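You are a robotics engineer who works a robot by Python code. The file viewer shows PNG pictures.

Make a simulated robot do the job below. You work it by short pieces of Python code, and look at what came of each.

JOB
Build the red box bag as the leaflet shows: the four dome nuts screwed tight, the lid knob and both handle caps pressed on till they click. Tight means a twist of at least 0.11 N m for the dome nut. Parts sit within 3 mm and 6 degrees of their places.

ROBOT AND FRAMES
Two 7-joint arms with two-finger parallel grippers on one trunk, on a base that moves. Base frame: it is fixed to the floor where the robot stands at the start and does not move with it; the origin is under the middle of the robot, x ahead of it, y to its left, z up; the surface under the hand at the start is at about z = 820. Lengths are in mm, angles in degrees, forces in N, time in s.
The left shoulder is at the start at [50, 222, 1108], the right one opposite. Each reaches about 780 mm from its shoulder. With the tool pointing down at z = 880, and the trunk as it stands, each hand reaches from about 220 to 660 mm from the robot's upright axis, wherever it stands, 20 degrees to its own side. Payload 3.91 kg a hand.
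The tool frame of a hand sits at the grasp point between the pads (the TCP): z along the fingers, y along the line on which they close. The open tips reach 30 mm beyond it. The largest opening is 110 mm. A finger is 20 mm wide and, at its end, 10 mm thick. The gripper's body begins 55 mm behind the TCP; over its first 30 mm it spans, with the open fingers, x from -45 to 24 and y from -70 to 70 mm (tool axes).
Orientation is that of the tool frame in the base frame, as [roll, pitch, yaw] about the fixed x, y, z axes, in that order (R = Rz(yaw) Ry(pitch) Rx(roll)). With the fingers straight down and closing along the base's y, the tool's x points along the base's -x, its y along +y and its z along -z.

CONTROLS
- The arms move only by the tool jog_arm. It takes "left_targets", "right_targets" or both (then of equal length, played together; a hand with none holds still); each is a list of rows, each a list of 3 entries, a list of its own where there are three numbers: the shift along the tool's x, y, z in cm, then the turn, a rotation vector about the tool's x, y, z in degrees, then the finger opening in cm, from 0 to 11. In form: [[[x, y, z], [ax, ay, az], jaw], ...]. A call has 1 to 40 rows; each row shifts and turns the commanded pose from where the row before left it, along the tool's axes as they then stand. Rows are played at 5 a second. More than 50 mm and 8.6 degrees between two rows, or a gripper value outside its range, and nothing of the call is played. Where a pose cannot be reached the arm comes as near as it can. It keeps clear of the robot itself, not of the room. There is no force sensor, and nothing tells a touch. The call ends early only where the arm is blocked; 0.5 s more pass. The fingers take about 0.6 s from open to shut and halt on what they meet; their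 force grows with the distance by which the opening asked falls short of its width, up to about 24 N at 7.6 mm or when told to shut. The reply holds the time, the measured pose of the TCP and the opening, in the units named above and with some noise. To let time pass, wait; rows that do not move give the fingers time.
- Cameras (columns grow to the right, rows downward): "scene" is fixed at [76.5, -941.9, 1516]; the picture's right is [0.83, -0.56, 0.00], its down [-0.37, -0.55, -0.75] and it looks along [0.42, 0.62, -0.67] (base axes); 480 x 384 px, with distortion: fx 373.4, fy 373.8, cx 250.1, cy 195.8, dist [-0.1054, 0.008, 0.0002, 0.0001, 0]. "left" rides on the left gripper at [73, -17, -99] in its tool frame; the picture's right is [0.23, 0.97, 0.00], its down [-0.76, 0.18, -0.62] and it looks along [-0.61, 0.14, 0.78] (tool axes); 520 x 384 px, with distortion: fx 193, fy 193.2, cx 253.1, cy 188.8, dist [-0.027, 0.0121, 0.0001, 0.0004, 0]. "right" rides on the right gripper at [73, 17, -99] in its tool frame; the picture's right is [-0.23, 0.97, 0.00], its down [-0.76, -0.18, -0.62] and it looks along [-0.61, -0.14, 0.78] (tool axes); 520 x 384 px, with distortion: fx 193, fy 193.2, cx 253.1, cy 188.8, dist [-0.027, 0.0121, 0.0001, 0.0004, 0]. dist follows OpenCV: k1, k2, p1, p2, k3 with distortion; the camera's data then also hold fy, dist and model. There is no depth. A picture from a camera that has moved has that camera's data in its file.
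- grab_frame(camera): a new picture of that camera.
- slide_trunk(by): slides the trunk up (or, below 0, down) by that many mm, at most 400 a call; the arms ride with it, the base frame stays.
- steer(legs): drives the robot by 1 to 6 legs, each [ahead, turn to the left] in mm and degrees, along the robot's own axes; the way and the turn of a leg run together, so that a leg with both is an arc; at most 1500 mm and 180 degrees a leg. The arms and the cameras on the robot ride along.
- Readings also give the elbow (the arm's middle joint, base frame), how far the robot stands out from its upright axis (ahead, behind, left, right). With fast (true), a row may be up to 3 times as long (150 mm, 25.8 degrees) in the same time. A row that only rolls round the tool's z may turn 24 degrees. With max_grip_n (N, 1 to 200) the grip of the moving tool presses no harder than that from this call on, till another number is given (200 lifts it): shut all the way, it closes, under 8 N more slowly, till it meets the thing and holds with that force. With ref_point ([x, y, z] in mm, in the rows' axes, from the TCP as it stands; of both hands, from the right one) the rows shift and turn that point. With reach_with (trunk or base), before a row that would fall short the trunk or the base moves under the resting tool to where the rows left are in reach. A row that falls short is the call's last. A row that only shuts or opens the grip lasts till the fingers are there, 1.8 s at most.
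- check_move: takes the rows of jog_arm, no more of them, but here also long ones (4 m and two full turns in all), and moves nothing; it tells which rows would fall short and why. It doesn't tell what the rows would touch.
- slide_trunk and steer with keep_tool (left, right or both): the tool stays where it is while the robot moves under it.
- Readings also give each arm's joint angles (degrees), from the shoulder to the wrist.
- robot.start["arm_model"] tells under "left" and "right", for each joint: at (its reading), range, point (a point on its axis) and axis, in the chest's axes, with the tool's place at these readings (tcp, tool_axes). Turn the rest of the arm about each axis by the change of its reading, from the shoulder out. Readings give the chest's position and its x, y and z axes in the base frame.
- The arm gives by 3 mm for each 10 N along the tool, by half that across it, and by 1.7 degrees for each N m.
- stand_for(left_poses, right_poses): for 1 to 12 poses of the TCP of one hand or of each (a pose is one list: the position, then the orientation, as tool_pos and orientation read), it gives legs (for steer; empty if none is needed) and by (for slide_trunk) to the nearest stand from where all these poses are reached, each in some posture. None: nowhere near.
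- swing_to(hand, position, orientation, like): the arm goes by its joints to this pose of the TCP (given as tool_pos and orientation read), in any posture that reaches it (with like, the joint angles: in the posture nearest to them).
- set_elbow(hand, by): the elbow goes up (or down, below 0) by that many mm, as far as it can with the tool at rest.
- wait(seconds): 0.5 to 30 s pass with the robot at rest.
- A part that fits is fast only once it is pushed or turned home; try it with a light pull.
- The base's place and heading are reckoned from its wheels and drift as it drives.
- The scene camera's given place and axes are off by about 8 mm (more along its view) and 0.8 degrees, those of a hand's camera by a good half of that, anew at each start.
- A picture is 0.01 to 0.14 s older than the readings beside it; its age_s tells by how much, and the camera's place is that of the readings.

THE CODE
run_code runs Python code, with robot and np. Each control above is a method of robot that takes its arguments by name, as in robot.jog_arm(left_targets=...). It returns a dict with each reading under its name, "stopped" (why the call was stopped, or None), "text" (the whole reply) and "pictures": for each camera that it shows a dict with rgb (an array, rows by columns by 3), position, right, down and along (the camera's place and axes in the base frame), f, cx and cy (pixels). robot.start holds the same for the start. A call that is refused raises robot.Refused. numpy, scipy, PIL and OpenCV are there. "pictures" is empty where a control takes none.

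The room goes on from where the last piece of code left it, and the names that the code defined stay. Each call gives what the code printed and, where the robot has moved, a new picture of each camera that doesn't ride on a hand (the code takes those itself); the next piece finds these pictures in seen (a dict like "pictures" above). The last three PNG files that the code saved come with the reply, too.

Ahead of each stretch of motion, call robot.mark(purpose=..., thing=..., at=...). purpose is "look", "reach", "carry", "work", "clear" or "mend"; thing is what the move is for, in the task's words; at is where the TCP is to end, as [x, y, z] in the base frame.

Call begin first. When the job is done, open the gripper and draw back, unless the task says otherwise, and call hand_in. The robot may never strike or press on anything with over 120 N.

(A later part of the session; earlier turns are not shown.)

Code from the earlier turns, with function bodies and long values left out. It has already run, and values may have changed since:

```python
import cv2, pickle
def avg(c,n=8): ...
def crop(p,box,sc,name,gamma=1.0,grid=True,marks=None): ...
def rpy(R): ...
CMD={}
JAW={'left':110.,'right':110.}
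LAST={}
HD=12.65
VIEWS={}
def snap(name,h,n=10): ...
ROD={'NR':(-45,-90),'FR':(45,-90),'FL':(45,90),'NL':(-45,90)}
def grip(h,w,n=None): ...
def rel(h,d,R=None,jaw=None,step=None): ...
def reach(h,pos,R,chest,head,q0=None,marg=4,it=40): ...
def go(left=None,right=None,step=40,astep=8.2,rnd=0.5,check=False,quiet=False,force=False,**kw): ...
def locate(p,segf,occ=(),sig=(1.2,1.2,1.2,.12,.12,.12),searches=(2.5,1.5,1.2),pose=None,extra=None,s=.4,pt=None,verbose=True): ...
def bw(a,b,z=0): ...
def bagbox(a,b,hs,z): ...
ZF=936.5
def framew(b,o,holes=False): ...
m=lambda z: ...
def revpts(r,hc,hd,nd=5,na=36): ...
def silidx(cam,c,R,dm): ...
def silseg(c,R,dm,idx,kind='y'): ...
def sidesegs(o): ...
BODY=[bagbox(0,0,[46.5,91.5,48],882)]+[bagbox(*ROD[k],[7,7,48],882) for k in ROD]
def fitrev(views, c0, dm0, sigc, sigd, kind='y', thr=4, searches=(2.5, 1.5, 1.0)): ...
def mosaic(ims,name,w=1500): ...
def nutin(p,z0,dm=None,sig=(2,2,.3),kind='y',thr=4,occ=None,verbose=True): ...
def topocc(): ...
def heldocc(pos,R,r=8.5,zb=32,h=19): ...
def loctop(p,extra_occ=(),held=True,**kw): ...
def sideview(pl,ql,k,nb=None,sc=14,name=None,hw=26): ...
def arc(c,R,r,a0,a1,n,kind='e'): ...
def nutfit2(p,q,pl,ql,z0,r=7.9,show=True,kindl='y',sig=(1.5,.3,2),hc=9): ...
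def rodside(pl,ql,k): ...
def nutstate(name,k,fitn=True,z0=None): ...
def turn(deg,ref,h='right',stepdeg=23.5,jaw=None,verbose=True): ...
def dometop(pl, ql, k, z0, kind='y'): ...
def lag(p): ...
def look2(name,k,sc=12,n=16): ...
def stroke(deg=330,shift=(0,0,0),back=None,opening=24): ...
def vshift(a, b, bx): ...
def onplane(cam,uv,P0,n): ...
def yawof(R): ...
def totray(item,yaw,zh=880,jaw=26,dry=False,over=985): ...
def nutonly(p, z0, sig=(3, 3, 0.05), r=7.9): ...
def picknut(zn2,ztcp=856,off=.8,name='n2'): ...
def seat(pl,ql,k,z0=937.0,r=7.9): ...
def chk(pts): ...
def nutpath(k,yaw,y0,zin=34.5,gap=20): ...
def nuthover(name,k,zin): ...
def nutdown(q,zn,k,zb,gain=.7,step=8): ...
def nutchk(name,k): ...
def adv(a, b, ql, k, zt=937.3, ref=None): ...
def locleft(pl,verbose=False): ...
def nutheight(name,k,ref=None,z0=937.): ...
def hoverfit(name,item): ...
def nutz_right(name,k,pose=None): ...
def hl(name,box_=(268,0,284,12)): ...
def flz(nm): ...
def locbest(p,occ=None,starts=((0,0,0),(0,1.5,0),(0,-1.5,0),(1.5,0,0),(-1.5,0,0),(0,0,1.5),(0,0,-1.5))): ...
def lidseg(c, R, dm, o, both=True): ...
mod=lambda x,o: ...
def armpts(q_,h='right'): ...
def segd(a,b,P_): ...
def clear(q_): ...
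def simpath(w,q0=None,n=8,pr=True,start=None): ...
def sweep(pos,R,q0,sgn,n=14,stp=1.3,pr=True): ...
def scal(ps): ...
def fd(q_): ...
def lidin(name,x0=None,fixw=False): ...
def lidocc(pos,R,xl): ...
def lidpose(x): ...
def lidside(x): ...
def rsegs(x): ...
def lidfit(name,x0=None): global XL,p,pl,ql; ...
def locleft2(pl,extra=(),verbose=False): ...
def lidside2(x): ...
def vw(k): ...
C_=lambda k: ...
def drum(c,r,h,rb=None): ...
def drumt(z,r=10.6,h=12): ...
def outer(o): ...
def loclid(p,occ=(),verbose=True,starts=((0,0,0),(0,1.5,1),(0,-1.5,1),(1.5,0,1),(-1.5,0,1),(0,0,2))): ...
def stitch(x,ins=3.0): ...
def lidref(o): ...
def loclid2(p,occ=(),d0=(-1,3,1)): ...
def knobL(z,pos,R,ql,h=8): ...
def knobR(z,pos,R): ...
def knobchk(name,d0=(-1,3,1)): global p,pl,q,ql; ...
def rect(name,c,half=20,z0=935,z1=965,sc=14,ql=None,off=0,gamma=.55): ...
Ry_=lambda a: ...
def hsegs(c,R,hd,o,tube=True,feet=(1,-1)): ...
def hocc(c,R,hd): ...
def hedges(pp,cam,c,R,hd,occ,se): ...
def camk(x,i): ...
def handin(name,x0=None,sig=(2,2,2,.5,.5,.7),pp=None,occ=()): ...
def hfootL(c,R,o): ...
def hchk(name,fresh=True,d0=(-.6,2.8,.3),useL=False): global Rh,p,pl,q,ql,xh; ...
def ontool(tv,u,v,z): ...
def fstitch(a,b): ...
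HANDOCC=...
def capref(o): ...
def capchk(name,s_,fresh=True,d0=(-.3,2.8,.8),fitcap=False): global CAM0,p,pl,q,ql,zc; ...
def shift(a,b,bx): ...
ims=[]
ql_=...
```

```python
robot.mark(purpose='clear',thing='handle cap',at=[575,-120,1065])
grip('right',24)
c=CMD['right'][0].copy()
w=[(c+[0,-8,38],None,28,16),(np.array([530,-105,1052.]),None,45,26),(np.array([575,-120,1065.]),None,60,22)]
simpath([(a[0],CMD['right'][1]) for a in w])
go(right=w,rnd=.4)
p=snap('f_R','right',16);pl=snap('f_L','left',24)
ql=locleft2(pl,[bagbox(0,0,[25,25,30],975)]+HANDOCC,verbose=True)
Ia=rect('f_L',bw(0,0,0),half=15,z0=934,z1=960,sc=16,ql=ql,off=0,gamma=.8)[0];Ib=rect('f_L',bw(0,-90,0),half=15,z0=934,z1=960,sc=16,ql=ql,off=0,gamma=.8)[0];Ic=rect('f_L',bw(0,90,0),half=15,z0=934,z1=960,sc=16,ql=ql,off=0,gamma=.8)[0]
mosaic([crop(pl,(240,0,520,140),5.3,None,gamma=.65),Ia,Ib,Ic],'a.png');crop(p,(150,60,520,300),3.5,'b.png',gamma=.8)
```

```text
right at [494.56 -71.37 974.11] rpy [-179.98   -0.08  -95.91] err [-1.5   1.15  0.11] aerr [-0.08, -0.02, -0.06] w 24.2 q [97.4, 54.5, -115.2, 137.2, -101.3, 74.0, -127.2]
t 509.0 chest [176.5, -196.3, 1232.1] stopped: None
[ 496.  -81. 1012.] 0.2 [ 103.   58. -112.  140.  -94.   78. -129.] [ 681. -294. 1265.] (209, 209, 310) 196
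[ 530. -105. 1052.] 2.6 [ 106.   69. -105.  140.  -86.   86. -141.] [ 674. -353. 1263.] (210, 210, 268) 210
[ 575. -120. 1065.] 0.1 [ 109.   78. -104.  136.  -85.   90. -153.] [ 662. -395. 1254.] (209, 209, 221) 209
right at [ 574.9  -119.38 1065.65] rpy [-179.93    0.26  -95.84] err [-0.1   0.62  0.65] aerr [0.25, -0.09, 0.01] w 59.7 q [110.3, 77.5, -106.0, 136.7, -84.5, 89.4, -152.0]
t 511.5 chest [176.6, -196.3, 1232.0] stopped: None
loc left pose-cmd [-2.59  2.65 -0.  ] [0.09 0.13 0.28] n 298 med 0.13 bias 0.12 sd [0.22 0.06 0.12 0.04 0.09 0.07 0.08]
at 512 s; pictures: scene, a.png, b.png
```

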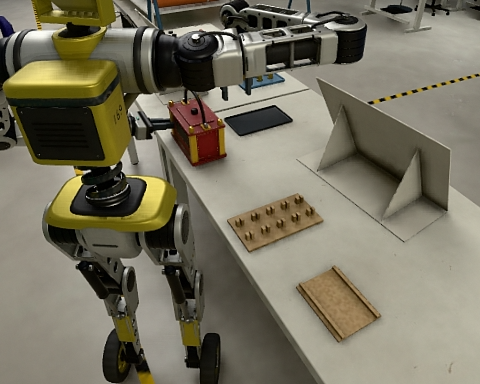

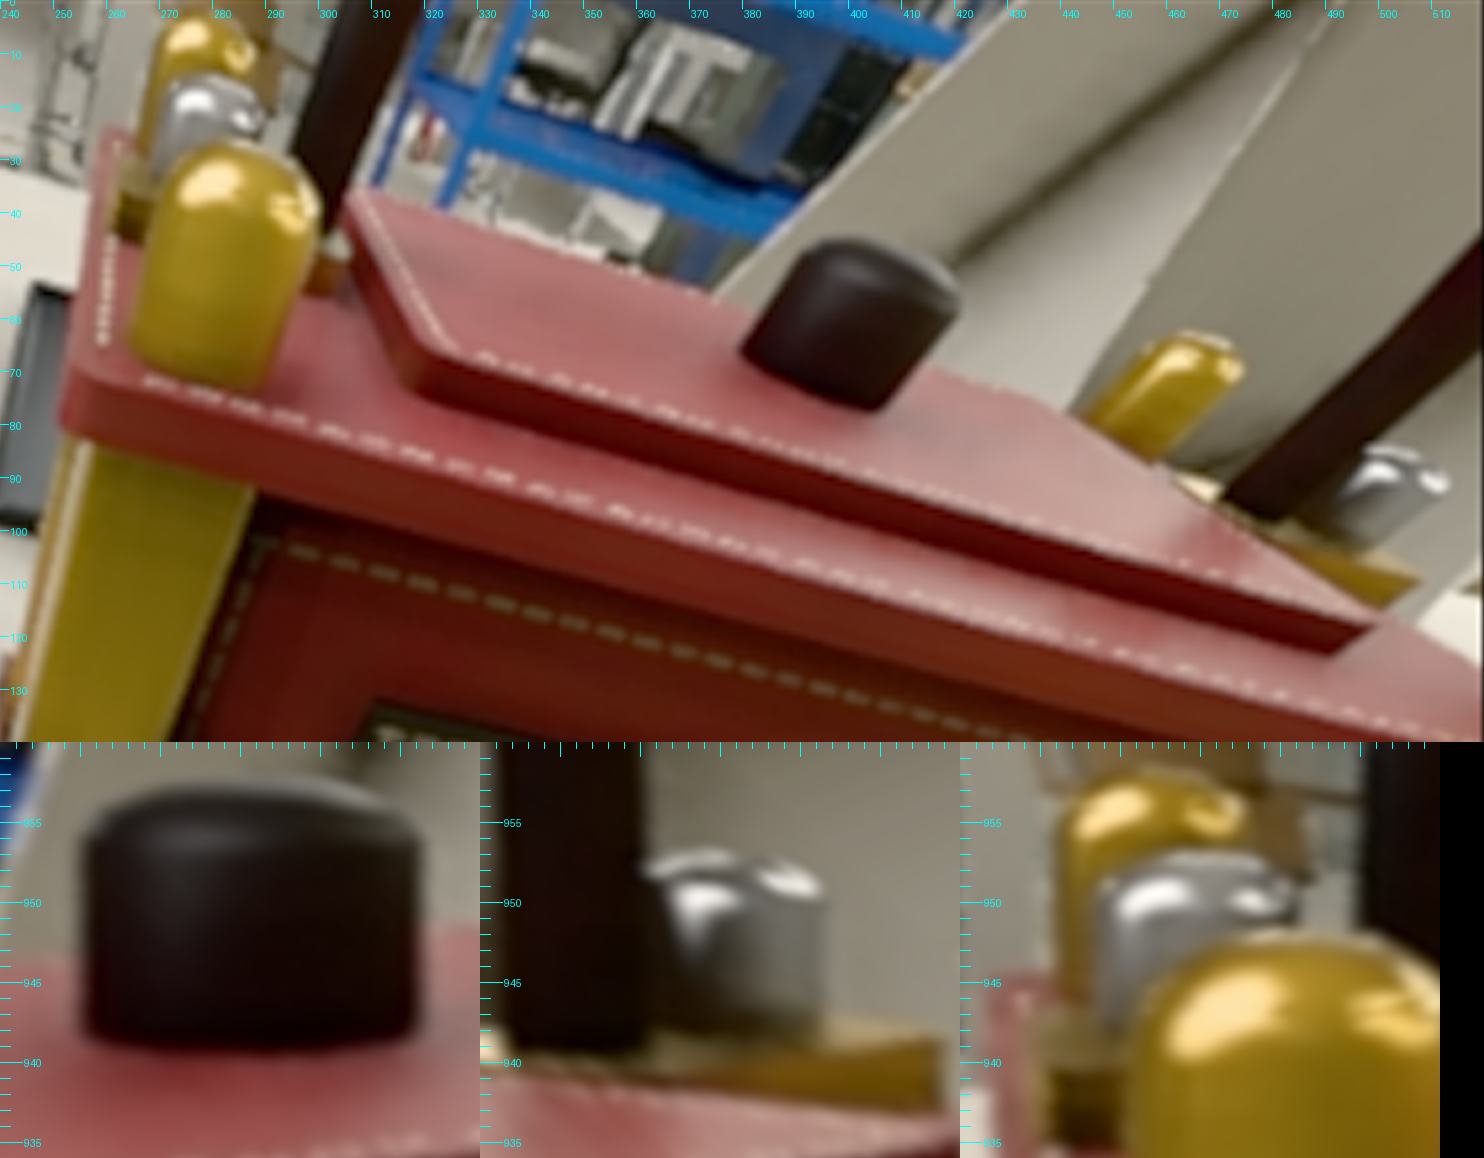

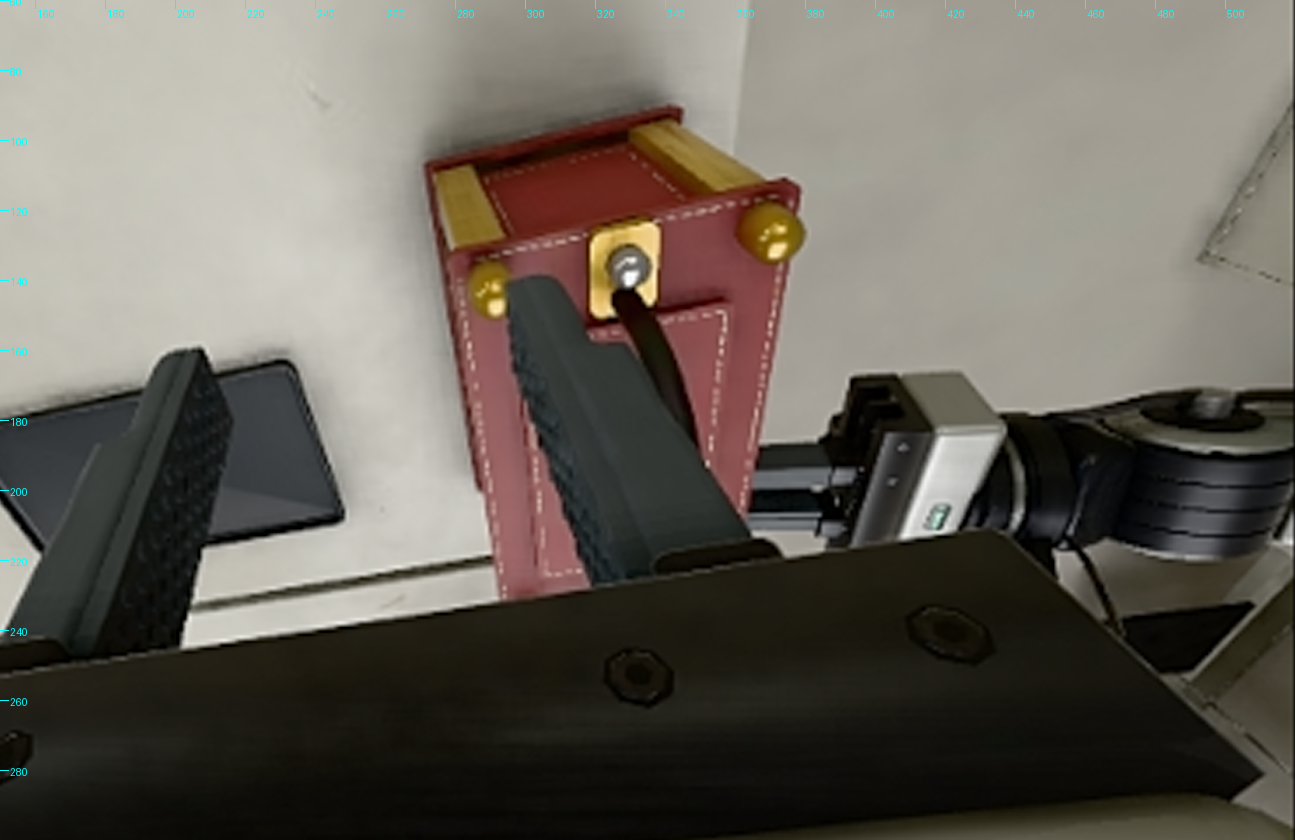

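```python
c,Rc=CMD['left'];print(c,rpy(Rc),JAW['left'])
zb=Rc[:,2]
wl=[(c-zb*30,None,30,12),(c-zb*85+[0,12,8],None,50,22)]
go(left=wl,check=True)
q_=np.array(LAST['left_joint angles'])
for a in wl:
    e,q_,el=reach('left',a[0],Rc,np.array(LAST['chest position']),HD,q0=q_);print(a[0].round(),round(e,1),q_.round(),el.round())
```

```text
[435.55 113.21 881.03] [-180.    -78.     -5.45] 0
7 rows; every row is in reach
[406. 116. 887.] 0.0 [  19.   38.  -65.  103. -160.   -0.   14.] [ -56.  149. 1004.]
[353. 133. 907.] 0.1 [  17.   50.  -64.  111. -158.   -4.   16.] [-106.  160. 1039.]
at 512 s; pictures: scene
```

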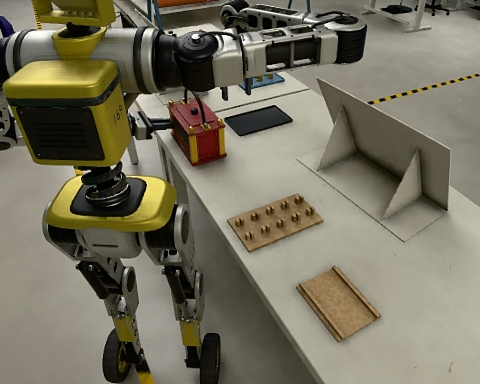

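```python
robot.mark(purpose='clear',thing='box bag',at=[353,133,907])
grip('left',30)
go(left=wl,rnd=.4)
pl=snap('f_L2','left',16);p=snap('f_R2','right',12);ps=avg('scene',12)
mosaic([crop(pl,(200,0,480,230),3.3,None,gamma=.7),crop(ps,(150,70,250,180),5.7,None,gamma=.8)],'a.png')
mosaic([crop(p,(250,80,400,240),4,None,gamma=.8),crop(ps,(0,0,480,384),1.8,None,gamma=.9,grid=False)],'b.png')
```

```text
left at [436.66 112.52 881.57] rpy [-179.86  -77.97   -5.77] err [ 1.11 -0.69  0.54] aerr [0.03, 0.02, -0.18] w 30.3 q [22.5, 32.9, -67.2, 97.9, -160.3, 0.3, 14.3]
t 512.2 chest [176.5, -196.4, 1232.1] stopped: None
left at [351.69 133.39 907.14] rpy [-179.36  -77.84   -6.2 ] err [-1.1   0.29  0.44] aerr [0.15, 0.15, -0.12] w 49.6 q [19.0, 50.6, -66.4, 111.1, -143.2, -4.4, 1.1]
t 514.3 chest [176.9, -196.6, 1232.7] stopped: None
at 514 s; pictures: scene, a.png, b.png
```

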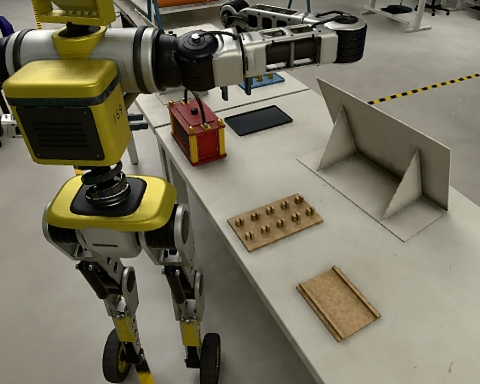

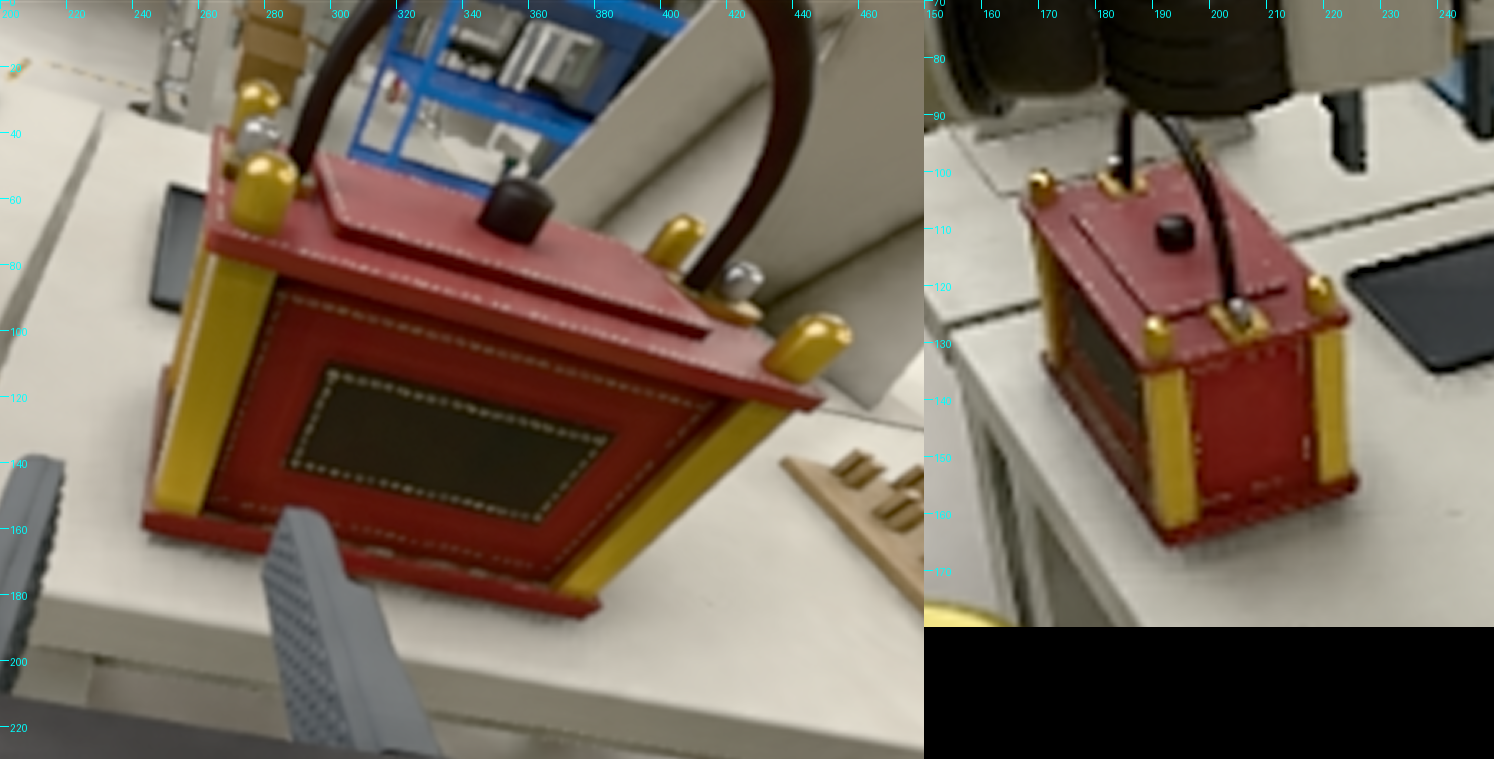

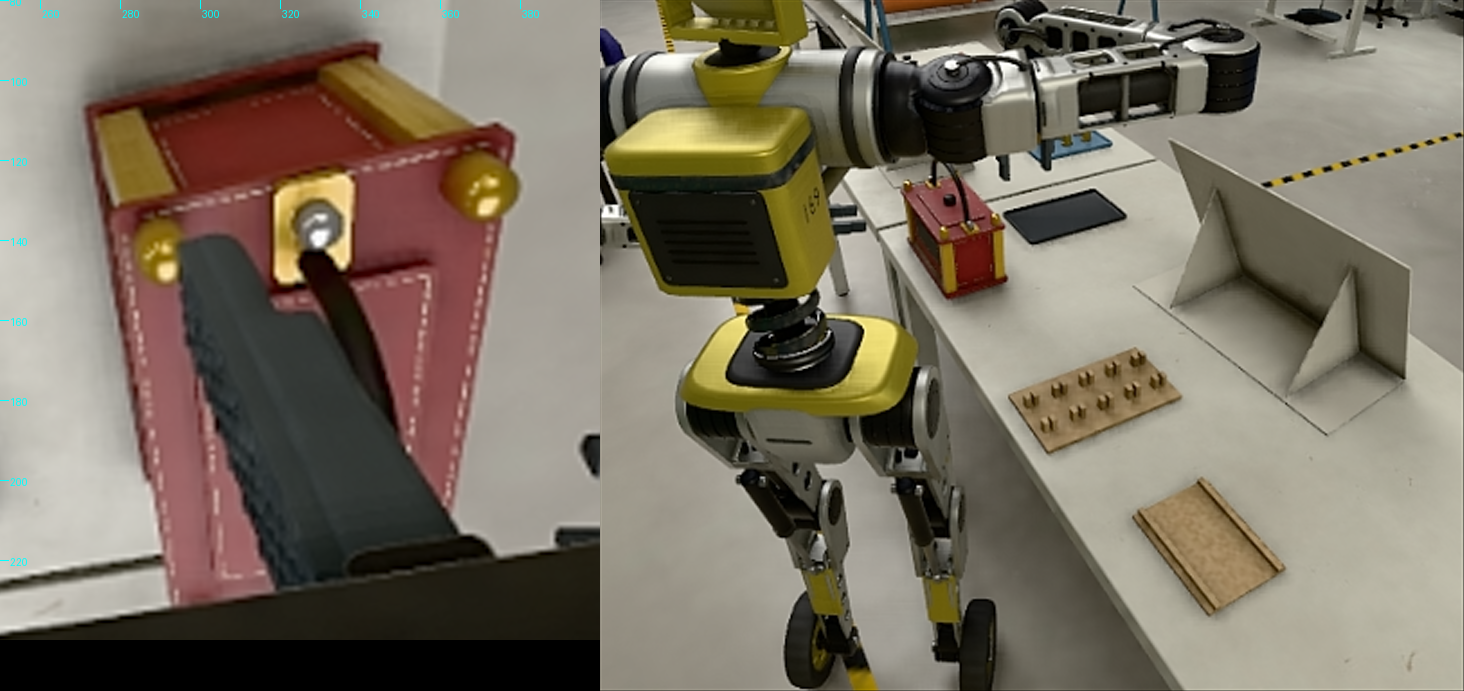

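```python
ql=locate(pl,sidesegs,[(c,R,h-2.0) for c,R,h in BODY]+topocc()+[bagbox(0,0,[38.5,66.5,6],ZF-1)]+HANDOCC,sig=(3,3,3,.5,.5,.8),searches=(5,3,1.5),verbose=True)
ims=[rect('f_L2',bw(*ROD[k],0),half=13,z0=930,z1=960,sc=12,ql=ql,off=0,gamma=.8)[0] for k in ('NL','FL','FR','NR')]
s0=robot.start['pictures']['scene']
mosaic(ims+[crop(s0,(130,40,480,370),2.05,None,gamma=.9),crop(ps,(130,40,480,370),2.05,None,gamma=.9)],'a.png',1450)
```

```text
loc left pose-cmd [-4.62  2.44  0.41] [0.33 0.22 0.28] n 276 med 0.09 bias 0.06 sd [0.32 0.15 0.2  0.05 0.11 0.08 0.05]
at 514 s; pictures: a.png
```

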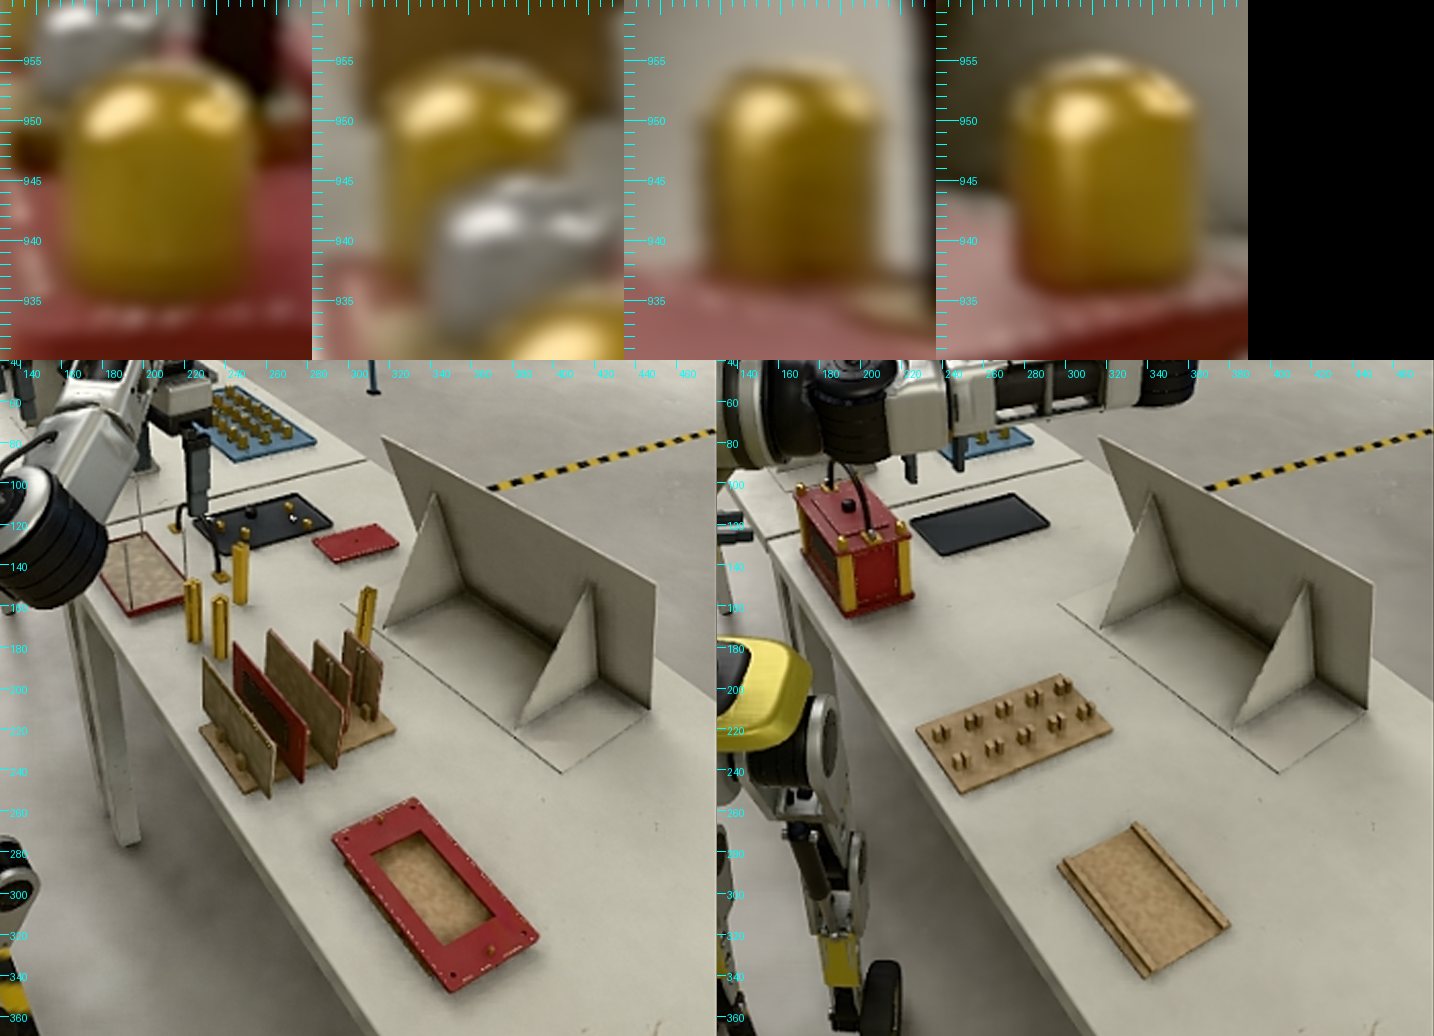

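Request:
hand_in()

```text
Handed in.
```

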